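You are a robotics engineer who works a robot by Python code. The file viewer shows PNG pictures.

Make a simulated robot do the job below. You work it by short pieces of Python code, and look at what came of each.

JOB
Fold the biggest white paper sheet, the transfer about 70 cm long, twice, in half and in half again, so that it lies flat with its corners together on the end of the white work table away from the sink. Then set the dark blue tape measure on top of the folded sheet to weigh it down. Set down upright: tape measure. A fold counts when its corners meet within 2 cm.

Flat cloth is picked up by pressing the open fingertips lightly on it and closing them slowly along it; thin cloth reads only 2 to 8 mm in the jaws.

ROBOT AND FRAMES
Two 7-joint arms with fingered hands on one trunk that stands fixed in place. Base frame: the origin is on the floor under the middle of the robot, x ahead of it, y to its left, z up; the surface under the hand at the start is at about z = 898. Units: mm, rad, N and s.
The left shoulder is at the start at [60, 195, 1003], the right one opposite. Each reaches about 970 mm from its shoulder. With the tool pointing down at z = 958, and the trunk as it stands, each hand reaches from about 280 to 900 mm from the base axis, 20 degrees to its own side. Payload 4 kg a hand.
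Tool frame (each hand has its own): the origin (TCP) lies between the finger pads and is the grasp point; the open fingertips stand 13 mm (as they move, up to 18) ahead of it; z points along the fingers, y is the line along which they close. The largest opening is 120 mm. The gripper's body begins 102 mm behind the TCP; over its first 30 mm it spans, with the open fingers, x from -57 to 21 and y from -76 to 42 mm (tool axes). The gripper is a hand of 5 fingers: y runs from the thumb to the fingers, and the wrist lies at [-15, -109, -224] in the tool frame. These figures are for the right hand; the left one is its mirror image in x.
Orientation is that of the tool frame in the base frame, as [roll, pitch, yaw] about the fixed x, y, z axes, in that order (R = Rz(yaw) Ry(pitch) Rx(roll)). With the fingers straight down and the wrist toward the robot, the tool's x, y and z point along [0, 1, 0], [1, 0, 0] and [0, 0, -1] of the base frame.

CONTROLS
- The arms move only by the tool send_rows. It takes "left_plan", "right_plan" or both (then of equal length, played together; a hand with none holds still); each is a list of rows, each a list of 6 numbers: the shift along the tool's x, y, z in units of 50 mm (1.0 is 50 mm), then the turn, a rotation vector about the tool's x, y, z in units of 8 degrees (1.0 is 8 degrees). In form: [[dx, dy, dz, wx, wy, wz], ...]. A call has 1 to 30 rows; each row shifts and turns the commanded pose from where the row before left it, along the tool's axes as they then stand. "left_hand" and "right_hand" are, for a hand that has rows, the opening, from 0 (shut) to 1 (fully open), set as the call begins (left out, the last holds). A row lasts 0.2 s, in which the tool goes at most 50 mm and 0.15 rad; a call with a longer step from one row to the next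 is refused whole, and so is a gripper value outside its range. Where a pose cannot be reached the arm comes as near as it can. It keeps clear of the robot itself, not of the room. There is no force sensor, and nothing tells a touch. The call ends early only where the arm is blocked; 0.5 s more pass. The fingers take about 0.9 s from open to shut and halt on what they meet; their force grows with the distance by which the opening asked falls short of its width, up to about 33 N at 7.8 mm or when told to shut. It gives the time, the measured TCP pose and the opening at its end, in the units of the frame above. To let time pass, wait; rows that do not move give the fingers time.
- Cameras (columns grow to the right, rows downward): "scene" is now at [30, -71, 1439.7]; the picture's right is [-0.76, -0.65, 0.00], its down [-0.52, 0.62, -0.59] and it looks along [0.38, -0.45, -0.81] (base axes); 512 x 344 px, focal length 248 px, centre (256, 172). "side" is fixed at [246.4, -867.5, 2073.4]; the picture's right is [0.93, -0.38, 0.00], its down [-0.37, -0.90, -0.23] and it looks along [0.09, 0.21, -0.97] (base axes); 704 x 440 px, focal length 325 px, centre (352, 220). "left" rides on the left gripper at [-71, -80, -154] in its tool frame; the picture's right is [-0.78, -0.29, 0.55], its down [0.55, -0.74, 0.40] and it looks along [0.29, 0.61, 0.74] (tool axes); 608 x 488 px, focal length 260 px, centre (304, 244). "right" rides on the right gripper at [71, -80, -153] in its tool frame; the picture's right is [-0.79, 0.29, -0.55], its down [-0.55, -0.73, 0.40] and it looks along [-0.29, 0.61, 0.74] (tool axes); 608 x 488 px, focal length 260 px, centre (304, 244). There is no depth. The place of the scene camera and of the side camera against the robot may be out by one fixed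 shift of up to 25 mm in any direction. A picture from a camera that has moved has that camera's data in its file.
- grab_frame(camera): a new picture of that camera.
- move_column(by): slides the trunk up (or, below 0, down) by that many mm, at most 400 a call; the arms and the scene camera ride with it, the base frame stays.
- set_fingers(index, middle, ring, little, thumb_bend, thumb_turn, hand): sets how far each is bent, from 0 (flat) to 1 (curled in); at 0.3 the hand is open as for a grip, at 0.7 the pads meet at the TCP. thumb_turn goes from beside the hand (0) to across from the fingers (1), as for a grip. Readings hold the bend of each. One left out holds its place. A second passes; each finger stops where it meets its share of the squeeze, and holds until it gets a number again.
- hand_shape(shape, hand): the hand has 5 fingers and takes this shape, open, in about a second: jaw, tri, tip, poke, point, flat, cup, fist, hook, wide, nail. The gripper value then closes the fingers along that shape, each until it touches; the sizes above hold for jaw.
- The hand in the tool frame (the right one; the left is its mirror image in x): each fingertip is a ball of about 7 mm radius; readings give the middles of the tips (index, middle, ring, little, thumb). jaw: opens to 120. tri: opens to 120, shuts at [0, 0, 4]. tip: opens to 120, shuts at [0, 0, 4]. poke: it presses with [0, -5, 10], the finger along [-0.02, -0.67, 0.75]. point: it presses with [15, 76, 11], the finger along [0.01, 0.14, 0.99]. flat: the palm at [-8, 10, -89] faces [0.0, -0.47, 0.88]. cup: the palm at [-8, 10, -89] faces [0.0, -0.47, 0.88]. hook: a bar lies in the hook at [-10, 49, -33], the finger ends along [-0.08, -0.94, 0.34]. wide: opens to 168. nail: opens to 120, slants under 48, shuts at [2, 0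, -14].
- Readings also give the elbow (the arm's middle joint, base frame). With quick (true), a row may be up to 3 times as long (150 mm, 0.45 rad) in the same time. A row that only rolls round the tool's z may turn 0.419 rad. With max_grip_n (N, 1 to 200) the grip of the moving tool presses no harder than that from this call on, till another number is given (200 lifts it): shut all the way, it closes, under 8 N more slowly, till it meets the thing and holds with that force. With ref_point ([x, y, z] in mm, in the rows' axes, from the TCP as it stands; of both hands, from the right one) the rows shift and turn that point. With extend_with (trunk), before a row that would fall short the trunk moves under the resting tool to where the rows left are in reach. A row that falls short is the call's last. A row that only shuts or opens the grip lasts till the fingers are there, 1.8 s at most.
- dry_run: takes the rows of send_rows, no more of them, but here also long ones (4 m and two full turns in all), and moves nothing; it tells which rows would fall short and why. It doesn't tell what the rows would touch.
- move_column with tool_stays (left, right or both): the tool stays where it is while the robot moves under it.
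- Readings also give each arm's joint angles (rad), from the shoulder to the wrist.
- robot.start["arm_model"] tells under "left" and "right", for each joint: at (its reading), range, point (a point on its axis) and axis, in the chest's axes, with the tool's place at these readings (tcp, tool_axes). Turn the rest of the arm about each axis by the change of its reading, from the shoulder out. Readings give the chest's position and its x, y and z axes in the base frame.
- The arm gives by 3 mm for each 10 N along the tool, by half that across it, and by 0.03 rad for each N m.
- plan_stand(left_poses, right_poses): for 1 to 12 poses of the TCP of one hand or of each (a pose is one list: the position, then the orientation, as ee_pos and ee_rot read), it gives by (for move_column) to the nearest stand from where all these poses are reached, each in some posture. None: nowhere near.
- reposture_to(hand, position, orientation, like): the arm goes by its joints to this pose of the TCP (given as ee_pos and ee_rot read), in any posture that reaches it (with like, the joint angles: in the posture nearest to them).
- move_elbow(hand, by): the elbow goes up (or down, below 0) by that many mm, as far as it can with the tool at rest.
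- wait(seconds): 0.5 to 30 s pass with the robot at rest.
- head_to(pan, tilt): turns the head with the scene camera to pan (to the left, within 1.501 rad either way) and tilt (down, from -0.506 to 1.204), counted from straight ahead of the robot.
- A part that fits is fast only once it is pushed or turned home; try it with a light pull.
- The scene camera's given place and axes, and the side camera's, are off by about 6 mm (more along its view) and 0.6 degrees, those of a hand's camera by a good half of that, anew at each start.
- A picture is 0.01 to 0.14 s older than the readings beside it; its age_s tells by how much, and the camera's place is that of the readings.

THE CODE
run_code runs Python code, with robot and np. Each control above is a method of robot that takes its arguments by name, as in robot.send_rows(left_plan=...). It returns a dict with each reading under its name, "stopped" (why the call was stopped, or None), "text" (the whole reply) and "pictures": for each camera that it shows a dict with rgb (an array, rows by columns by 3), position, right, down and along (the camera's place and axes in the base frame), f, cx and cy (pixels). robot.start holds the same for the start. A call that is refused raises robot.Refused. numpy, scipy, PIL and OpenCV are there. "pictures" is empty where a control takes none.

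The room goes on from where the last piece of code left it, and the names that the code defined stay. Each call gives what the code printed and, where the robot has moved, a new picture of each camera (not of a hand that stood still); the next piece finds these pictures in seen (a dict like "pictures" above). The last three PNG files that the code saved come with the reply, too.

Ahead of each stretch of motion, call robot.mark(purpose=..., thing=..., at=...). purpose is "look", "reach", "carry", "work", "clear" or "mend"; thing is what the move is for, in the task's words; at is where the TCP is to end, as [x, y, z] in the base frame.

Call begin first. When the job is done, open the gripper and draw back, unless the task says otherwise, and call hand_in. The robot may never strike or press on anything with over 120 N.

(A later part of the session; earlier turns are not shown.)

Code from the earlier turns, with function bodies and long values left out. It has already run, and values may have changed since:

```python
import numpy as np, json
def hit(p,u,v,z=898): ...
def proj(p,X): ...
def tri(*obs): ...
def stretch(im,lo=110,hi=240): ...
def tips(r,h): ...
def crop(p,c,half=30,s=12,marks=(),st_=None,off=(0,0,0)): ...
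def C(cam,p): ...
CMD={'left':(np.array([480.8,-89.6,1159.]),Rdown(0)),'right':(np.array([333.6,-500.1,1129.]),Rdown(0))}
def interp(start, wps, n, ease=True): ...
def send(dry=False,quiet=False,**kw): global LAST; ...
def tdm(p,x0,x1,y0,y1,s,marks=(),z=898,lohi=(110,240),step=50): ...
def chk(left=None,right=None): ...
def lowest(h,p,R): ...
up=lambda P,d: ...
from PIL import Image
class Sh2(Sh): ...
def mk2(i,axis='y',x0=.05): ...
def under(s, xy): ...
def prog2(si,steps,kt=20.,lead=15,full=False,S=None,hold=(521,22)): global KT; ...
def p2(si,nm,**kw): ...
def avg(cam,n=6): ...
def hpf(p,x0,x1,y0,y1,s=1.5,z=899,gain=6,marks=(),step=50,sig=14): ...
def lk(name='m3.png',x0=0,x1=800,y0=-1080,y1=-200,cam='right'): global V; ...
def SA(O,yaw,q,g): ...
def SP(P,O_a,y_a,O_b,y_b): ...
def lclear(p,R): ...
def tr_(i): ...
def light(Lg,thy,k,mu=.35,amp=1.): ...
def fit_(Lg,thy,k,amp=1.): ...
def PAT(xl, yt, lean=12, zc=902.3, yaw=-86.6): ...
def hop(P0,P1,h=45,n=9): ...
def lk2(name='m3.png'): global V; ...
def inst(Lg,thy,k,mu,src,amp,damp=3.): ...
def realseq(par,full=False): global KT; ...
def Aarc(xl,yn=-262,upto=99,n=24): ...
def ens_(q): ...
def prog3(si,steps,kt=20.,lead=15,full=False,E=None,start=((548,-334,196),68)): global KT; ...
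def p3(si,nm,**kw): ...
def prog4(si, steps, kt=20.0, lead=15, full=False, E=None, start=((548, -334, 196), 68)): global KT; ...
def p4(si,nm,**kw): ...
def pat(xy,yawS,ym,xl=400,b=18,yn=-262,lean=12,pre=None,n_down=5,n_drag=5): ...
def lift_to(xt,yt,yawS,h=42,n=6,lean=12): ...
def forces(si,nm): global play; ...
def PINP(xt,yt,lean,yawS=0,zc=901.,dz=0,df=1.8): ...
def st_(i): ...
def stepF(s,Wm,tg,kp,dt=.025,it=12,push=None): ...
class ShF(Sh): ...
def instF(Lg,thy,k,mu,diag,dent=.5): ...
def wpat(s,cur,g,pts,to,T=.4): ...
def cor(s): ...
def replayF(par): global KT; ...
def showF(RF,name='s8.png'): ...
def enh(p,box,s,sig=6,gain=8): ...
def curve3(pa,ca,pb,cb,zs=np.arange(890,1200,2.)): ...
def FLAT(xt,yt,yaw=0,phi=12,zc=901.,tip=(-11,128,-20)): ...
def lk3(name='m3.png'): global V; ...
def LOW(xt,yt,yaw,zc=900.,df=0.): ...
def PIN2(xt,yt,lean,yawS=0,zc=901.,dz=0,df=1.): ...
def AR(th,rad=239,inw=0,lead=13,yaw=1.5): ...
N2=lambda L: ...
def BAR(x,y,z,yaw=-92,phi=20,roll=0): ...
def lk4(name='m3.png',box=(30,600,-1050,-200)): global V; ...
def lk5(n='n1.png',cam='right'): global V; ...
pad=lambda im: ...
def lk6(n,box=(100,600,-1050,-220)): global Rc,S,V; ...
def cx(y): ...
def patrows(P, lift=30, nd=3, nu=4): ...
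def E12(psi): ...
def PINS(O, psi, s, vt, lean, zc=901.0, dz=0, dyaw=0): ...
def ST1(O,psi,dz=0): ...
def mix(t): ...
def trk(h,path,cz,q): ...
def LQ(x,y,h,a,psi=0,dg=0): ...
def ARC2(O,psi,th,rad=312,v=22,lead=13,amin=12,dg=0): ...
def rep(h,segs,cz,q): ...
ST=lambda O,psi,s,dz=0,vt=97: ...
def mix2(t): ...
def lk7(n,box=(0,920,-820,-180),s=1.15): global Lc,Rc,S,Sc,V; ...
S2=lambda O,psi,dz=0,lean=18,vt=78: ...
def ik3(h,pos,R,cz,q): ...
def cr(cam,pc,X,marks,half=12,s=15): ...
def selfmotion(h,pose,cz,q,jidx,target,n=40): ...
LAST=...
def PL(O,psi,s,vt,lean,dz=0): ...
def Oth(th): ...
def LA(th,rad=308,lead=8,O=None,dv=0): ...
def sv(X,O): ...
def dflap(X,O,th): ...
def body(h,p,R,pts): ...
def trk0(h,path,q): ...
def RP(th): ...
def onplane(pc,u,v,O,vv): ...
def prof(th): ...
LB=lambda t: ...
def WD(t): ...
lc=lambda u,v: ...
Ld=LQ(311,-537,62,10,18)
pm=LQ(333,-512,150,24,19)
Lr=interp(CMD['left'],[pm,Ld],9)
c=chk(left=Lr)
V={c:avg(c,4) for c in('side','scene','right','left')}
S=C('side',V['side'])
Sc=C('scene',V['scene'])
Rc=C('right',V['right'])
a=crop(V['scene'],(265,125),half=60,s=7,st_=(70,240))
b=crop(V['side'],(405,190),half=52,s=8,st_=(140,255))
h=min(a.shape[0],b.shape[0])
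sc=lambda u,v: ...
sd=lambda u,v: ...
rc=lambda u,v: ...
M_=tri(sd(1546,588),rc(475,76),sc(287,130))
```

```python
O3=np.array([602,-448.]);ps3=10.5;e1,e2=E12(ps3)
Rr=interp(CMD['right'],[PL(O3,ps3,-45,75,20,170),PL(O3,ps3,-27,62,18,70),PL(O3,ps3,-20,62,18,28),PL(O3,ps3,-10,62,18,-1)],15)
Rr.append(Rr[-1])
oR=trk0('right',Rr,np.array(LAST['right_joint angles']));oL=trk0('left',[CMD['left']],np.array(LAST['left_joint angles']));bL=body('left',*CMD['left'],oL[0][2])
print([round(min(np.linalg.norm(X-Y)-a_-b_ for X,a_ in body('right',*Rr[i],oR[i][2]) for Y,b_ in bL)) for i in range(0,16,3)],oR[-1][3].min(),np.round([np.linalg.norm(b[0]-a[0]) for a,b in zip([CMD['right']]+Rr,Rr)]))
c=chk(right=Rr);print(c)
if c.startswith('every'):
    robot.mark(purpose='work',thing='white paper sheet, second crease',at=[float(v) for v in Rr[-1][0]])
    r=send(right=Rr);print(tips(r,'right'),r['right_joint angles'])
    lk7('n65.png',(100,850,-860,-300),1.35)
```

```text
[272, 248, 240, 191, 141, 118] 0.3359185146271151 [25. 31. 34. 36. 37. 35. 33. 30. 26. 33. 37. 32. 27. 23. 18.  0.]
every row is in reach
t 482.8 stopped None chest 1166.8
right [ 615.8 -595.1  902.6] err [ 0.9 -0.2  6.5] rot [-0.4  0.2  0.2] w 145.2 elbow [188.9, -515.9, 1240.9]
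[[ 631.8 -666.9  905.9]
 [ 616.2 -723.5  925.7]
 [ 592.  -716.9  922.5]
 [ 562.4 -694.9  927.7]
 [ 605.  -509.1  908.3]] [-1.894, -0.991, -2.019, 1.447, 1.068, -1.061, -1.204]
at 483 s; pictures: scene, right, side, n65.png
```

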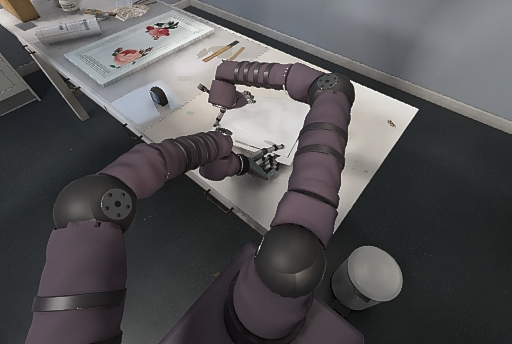

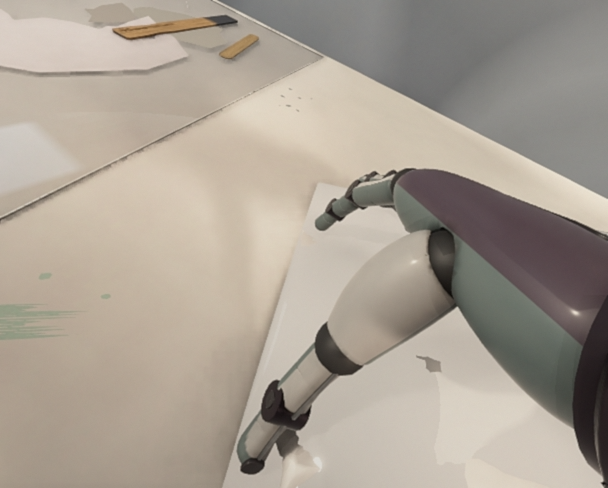

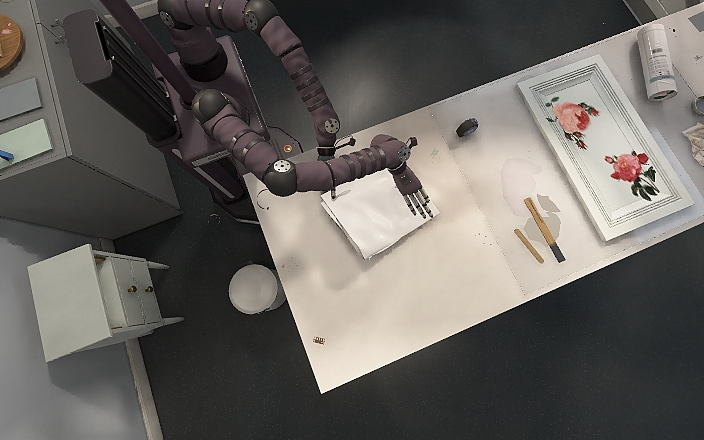

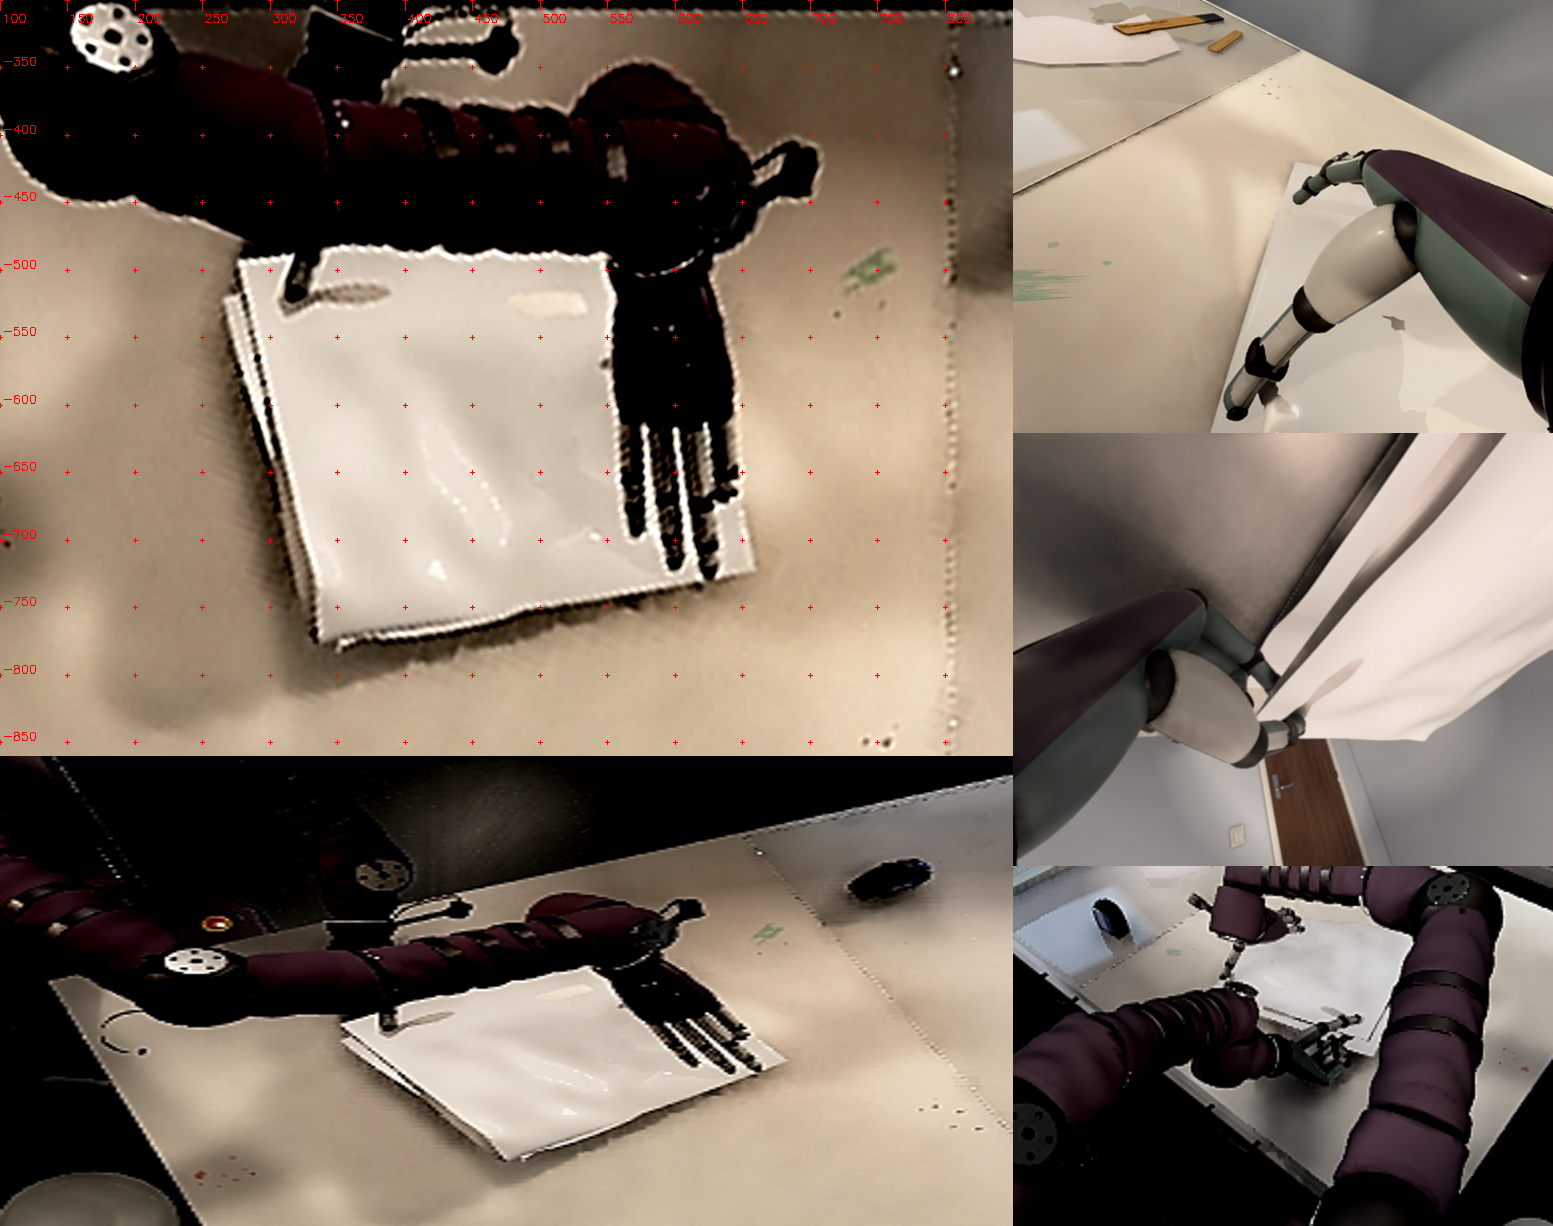

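```python
O3=np.array([604,-448.]);ps3=10.6;e1,e2=E12(ps3)
cur=CMD['right'];Rr=[]
for vt in(108,22):
    q=PL(O3,ps3,-13,vt,18,-1.5);q0=PL(O3,ps3,-17,vt,18,28)
    Rr+=interp(cur,[up(cur,28),((cur[0]+q0[0])/2+[0,0,28],q[1]),q0,q],7)+[q];cur=q
c=chk(right=Rr);print(c)
if c.startswith('every'):
    robot.mark(purpose='work',thing='white paper sheet, second crease',at=[float(v) for v in Rr[-1][0]])
    r=send(right=Rr);print(tips(r,'right'),r['right_joint angles'])
    lk7('n66.png',(100,850,-860,-300),1.35)
```

```text
every row is in reach
t 486.5 stopped None chest 1168.3
right [ 606.7 -557.6  903.4] err [-0.1 -1.5  7.8] rot [-0.6  0.3  0.2] w 144.9 elbow [189.5, -511.8, 1249.9]
[[ 622.7 -629.3  906.9]
 [ 607.2 -685.9  926.8]
 [ 583.  -679.4  923.6]
 [ 553.3 -657.4  928.7]
 [ 595.6 -471.7  907.9]] [-1.902, -0.963, -2.025, 1.564, 1.044, -1.117, -1.096]
at 487 s; pictures: scene, right, side, n66.png
```

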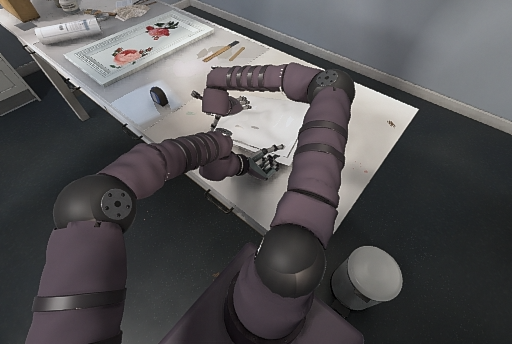

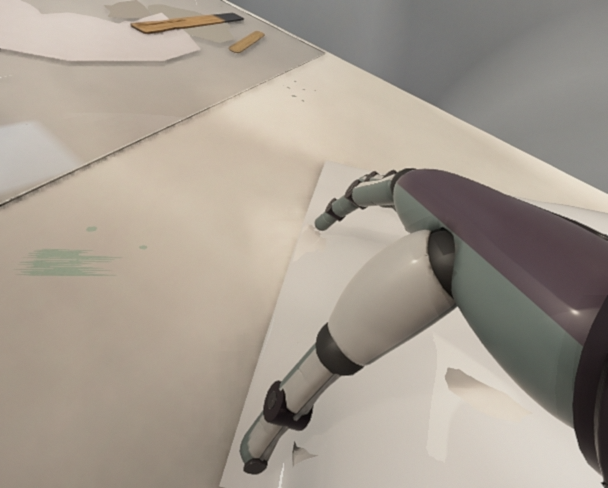

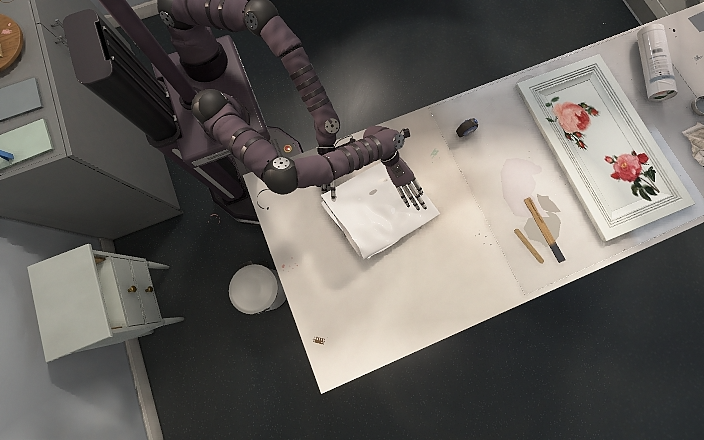

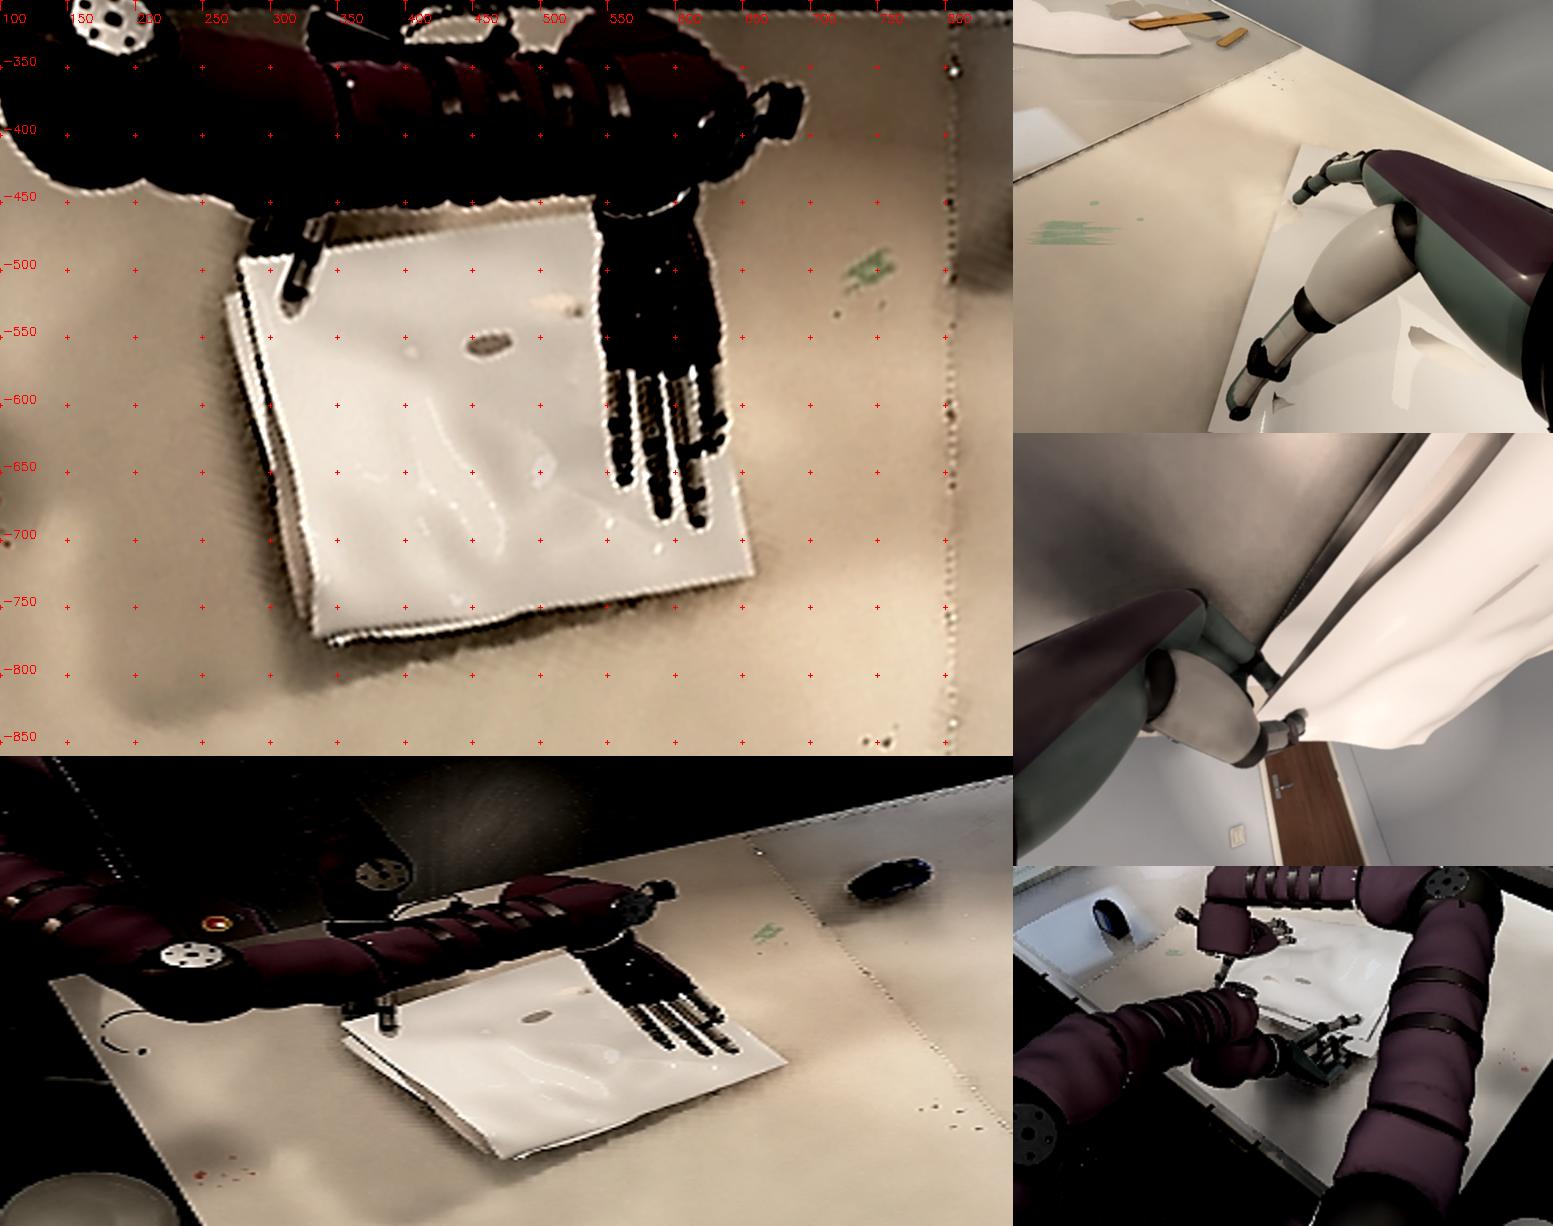

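```python
p,R=CMD['left'];zt=R[:,2].copy();zt[2]=0;zt/=np.linalg.norm(zt)
Lr=[(p+[0,0,4],R),(p+[0,0,8],R)]+interp((p+[0,0,8],R),[(p-zt*70+[0,0,12],R),LQ(400,-330,95,14,16),LQ(430,-190,120,25,14)],10)
c=chk(left=Lr);print(c,np.round([np.linalg.norm(b[0]-a[0]) for a,b in zip([CMD['left']]+Lr,Lr)]))
if c.startswith('every'):
    robot.mark(purpose='clear',thing='white paper sheet, second fold',at=[float(v) for v in Lr[-1][0]])
    r=send(left=Lr,left_hand=0.25)
    lk7('n67.png',(100,850,-860,-300),1.35)
```

```text
every row is in reach [ 4.  4. 24. 33. 39. 44. 47. 45. 43. 40. 33. 24.]
t 489.9 stopped None chest 1168.1
left [ 429.6 -183.2 1013.7] err [-0.6  2.8 -1.5] rot [-0.1 -0.1 -0.2] w 30.0 elbow [370.5, 204.4, 1340.4]
at 490 s; pictures: scene, left, side, n67.png
```

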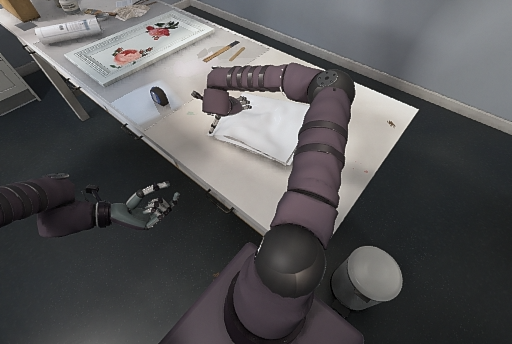

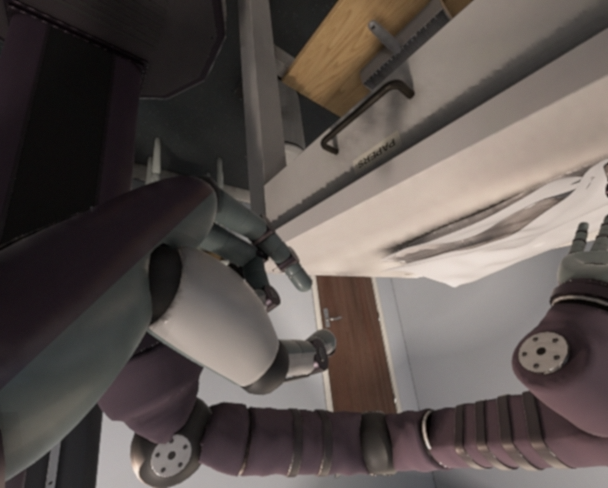

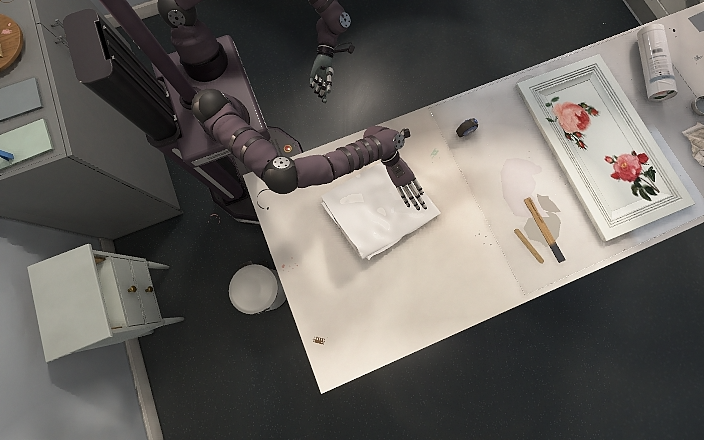

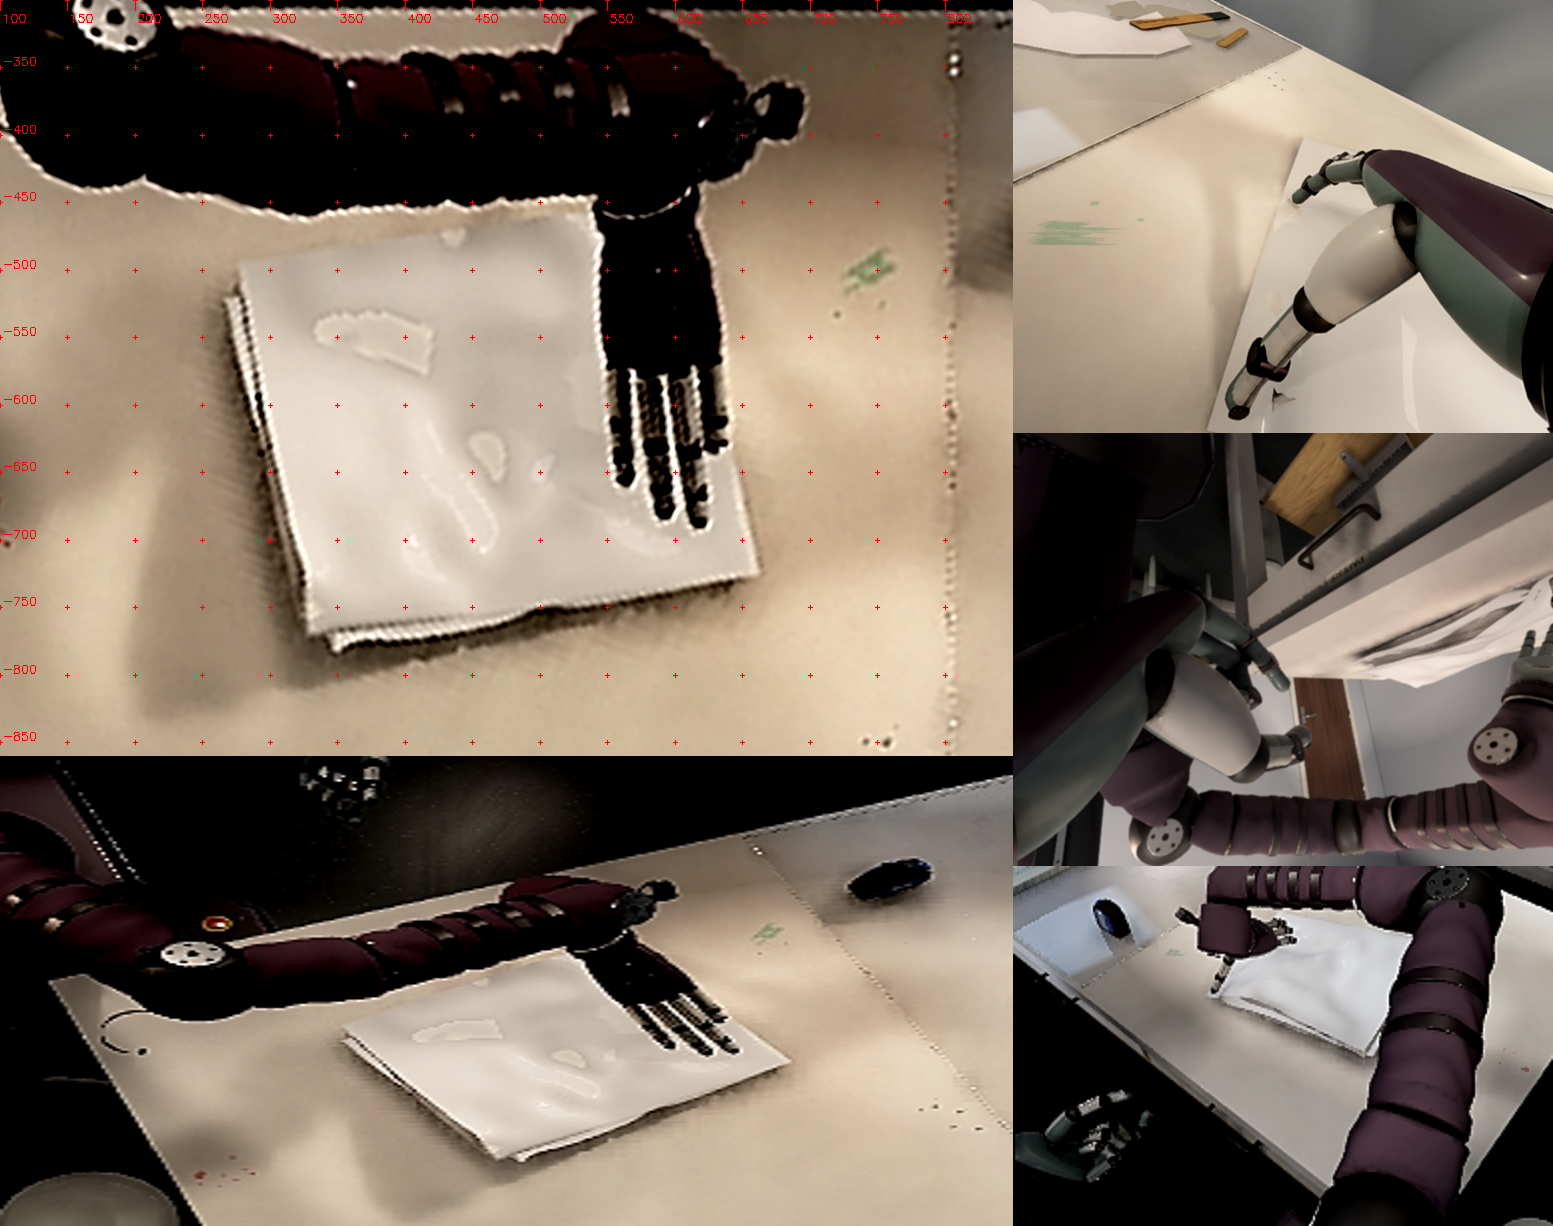

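```python
V={c:avg(c,5) for c in('side','scene','left')};S=C('side',V['side']);Sc=C('scene',V['scene']);Lc=C('left',V['left'])
Image.fromarray(np.array(Image.fromarray(stretch(V['left']['rgb'],90,250)).crop((370,150,608,300)).resize((1428,900),Image.BICUBIC))).save('n68.png')
row=[crop(V['scene'],(288,160),half=15,s=16,st_='auto'),crop(V['side'],(326,201),half=15,s=16,st_='auto'),crop(V['side'],(364,256),half=15,s=16,st_='auto')]
Image.fromarray(np.hstack(row)).save('n69.png')
```

```text
at 490 s; pictures: n68.png, n69.png
```

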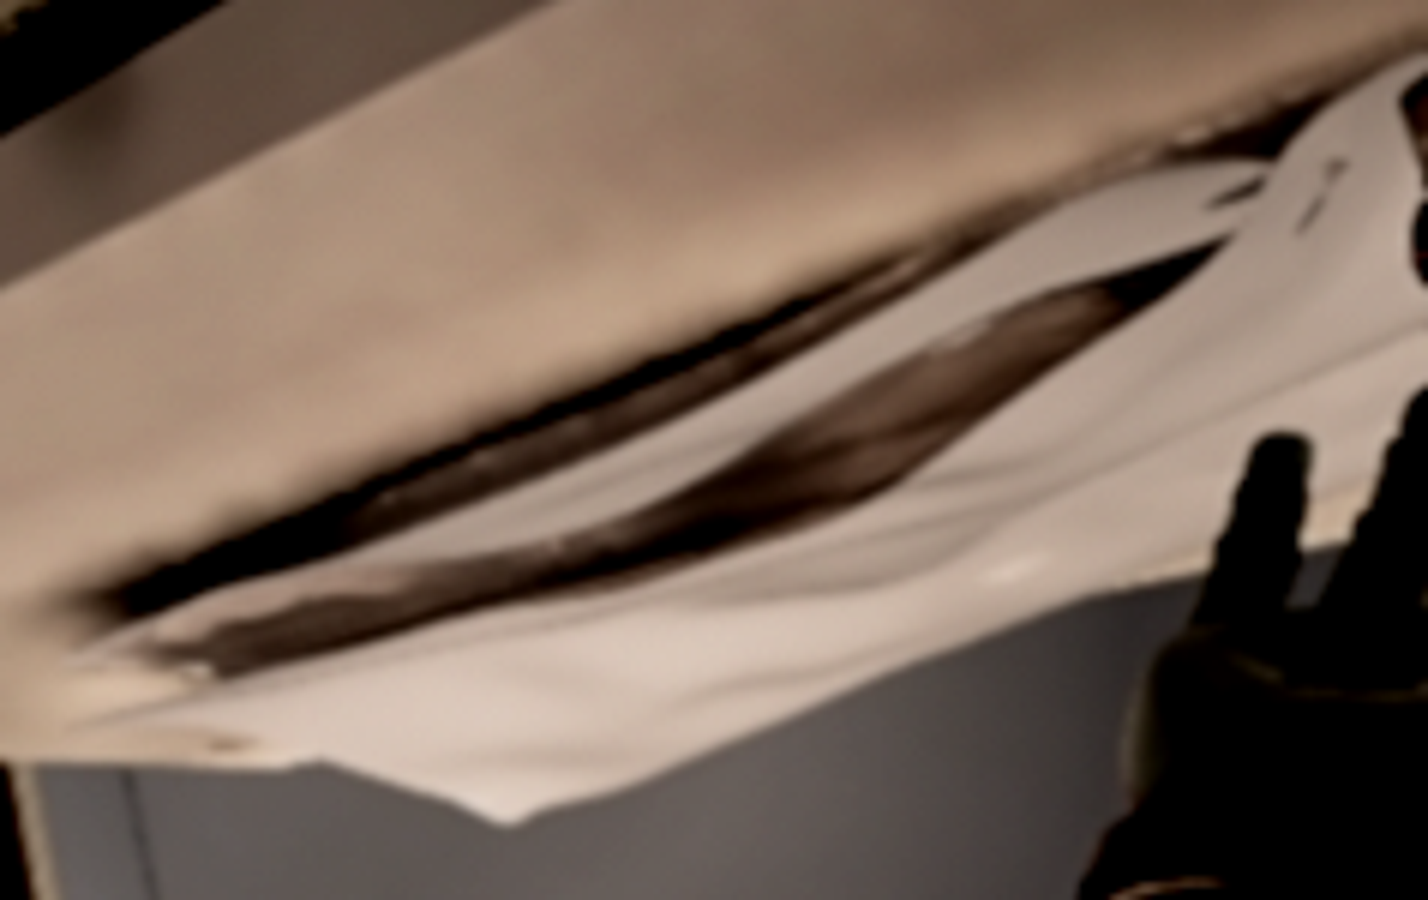

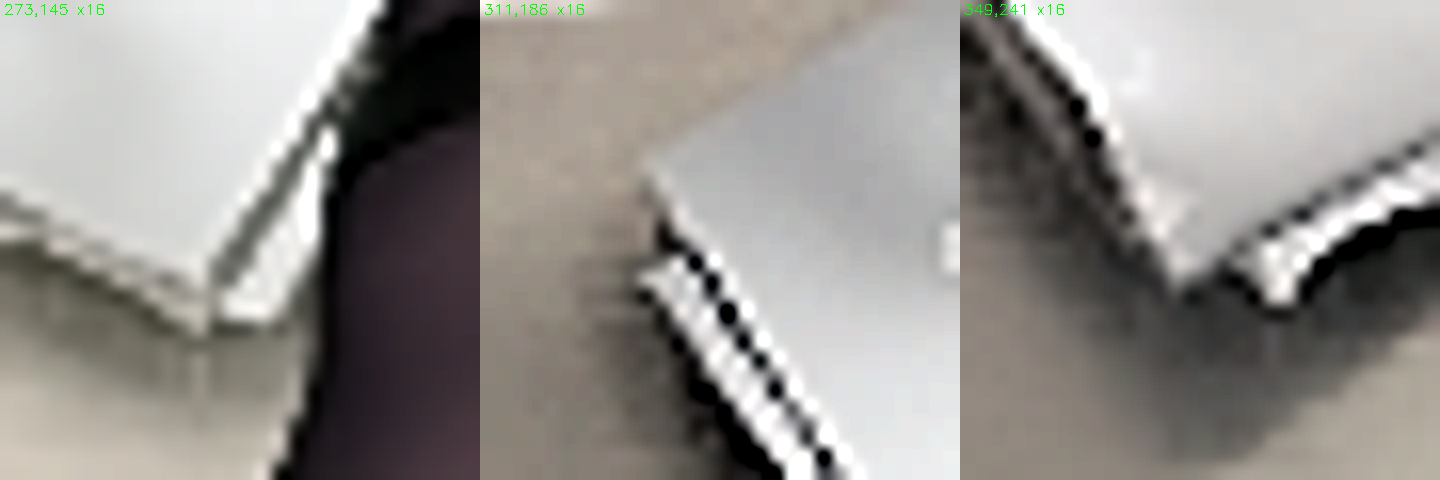

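```python
sc=lambda u,v:(Sc,273+u/16,145+v/16);sd=lambda u,v:(S,311+(u-480)/16,186+v/16);sd2=lambda u,v:(S,349+(u-960)/16,241+v/16);lc=lambda u,v:(Lc,370+u/6,150+v/6)
print('top',tri(sc(205,300),sd(642,165),lc(70,732)))
print('2nd',tri(sc(205,335),sd(650,215),lc(70,660)))
print('low',tri(sc(275,328),sd(638,280)),[hit(*sd(638,280),z) for z in(900,920)])
print('N',tri(sd2(1180,292),lc(510,826)))
print('F',[hit(*sd2(1280,305),z) for z in(930,960)])
# open-edge profile of the top layer in the vertical plane v=0
for u,v in((70,732),(300,660),(520,600),(700,555),(880,490),(1050,370),(1230,240),(1330,100)):print(np.round(sv(onplane(Lc,*lc(u,v)[1:],O3,0),O3)),end=' ')
```

```text
top (array([ 274.4, -510.2,  942.8]), [array([-0.4, -1. ]), array([-0.1,  0.2]), array([-1.7, -0.7])])
2nd (array([ 275.1, -516. ,  920.2]), [array([-0.2, -0.3]), array([0.7, 0.2]), array([-1.9,  0.3])])
low (array([ 264.6, -527.3,  918.7]), [array([-0.1, -0. ]), array([-0.1,  0. ])]) [array([ 265.3, -521.6,  900. ]), array([ 264.9, -527.5,  920. ])]
N (array([ 313.3, -775. ,  983.7]), [array([-2.8,  0.1]), array([ 4.3, -0.4])])
F [array([ 345.1, -784.6,  930. ]), array([ 342.3, -786.8,  960. ])]
[-331.   -0.   46.] [-242.    0.   45.] [-179.    0.   46.] [-137.    0.   48.] [-102.    0.   45.] [-70.   0.  32.] [-41.   0.  20.] [-23.   0.   3.]
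at 490 s; pictures: none, as the robot has not moved
```

```python
Rr=interp(CMD['right'],[up(CMD['right'],35),PL(O3,ps3,-65,98,18,105)],6)
c=chk(right=Rr);print(c)
if c.startswith('every'):
    robot.mark(purpose='work',thing='white paper sheet, flatten the creases',at=[float(v) for v in Rr[-1][0]])
    r=send(right=Rr)
def lk8(n):
    global V,S,Rc,Sc,Lc
    V={c:avg(c,4) for c in('side','scene','right','left')}
    S=C('side',V['side']);Rc=C('right',V['right']);Sc=C('scene',V['scene']);Lc=C('left',V['left'])
    a=tdm(S,200,720,-850,-400,1.6,z=899,step=50,lohi=(130,245));h,w=a.shape[:2]
    rs=lambda im,ww,hh:np.array(Image.fromarray(im).resize((ww,hh),Image.BICUBIC))
    l=rs(stretch(V['left']['rgb'],90,250)[150:300,370:608],w,int(w*150/238))
    col=np.vstack([rs(stretch(V['right']['rgb'],70,240),700,562),rs(stretch(V['scene']['rgb'],70,250)[70:190,195:335],700,h+l.shape[0]-562)])
    Image.fromarray(np.hstack([np.vstack([a,l]),col])).save(n)
lk8('n70.png')
```

```text
every row is in reach
t 491.6 stopped None chest 1168.6
right [ 568.  -643.2 1001. ] err [-1.7 -2.8 -1.1] rot [0.1 0.  0.2] w 143.5 elbow [127.5, -515.7, 1304.9]
at 492 s; pictures: scene, right, side, n70.png
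```

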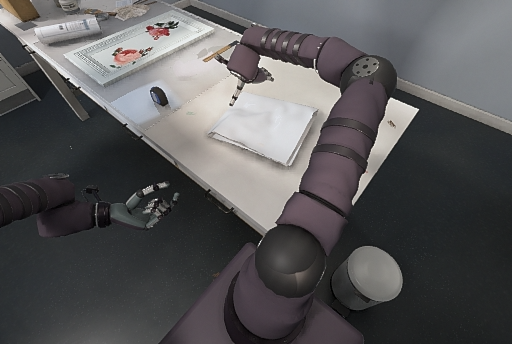

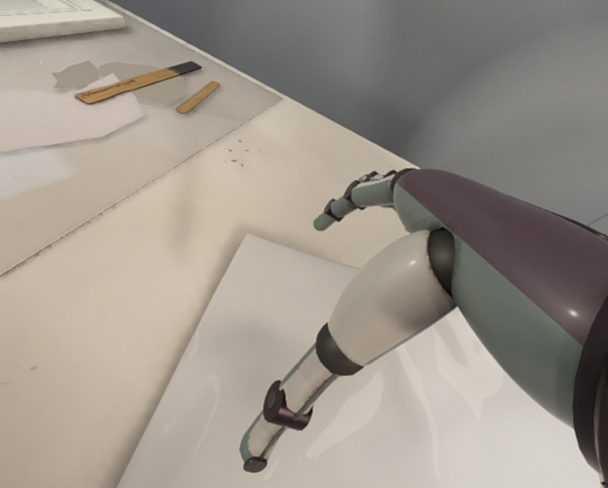

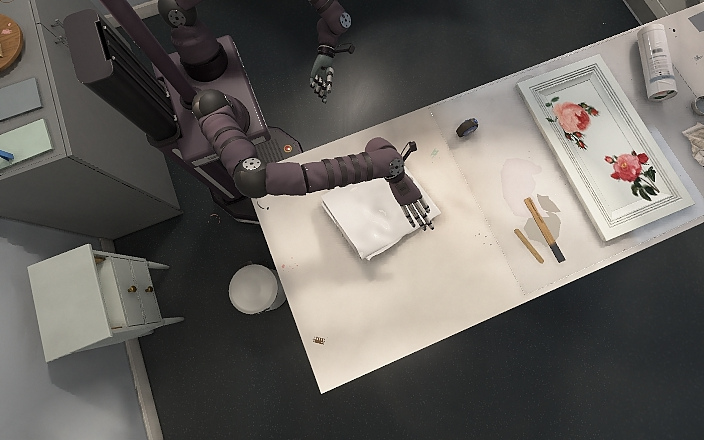

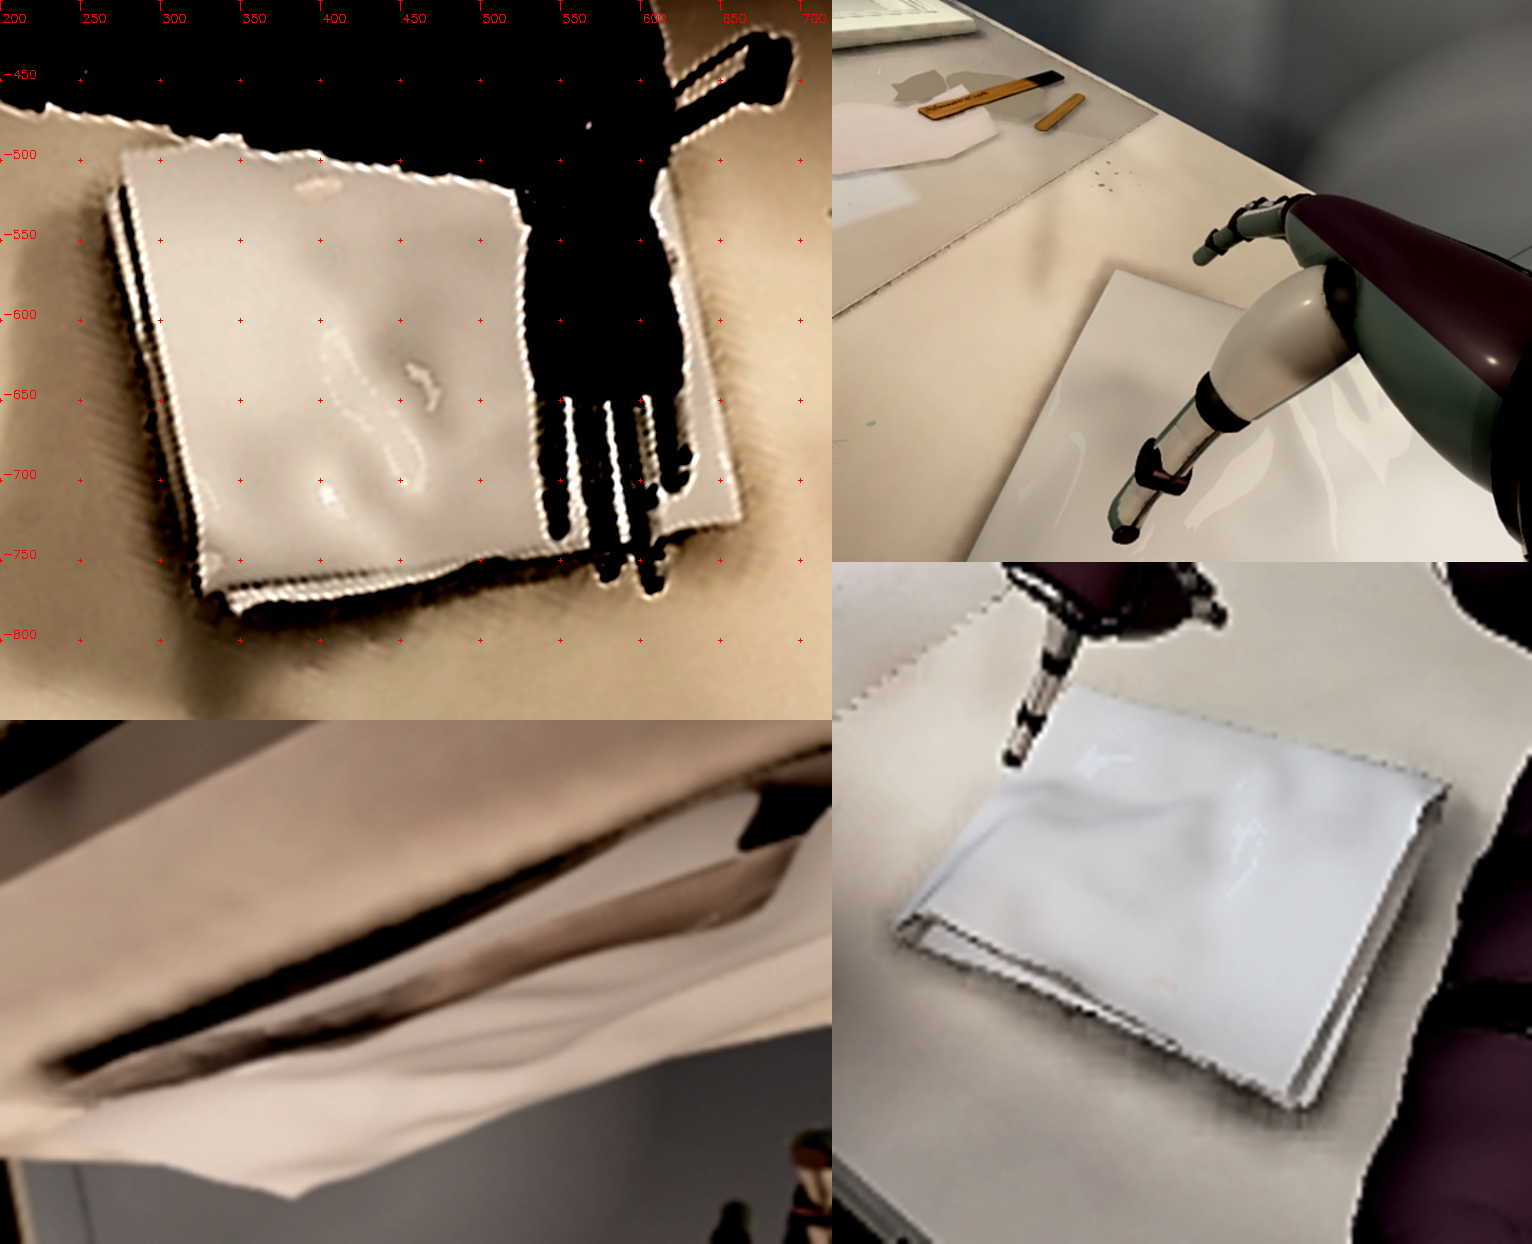

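```python
a=np.array(Image.fromarray(stretch(V['scene']['rgb'],90,245)[80:180,200:330]).resize((1430,1100),Image.BICUBIC));Image.fromarray(a).save('n71.png')
Image.fromarray(np.array(Image.fromarray(stretch(V['left']['rgb'],90,250)).crop((370,150,608,300)).resize((1428,900),Image.BICUBIC))).save('n72.png')
row=[crop(V['side'],(326,201),half=15,s=16,st_='auto'),crop(V['side'],(364,256),half=15,s=16,st_='auto'),crop(V['side'],(438,212),half=15,s=16,st_='auto')]
Image.fromarray(np.hstack(row)).save('n73.png')
```

```text
at 492 s; pictures: n71.png, n72.png, n73.png
```

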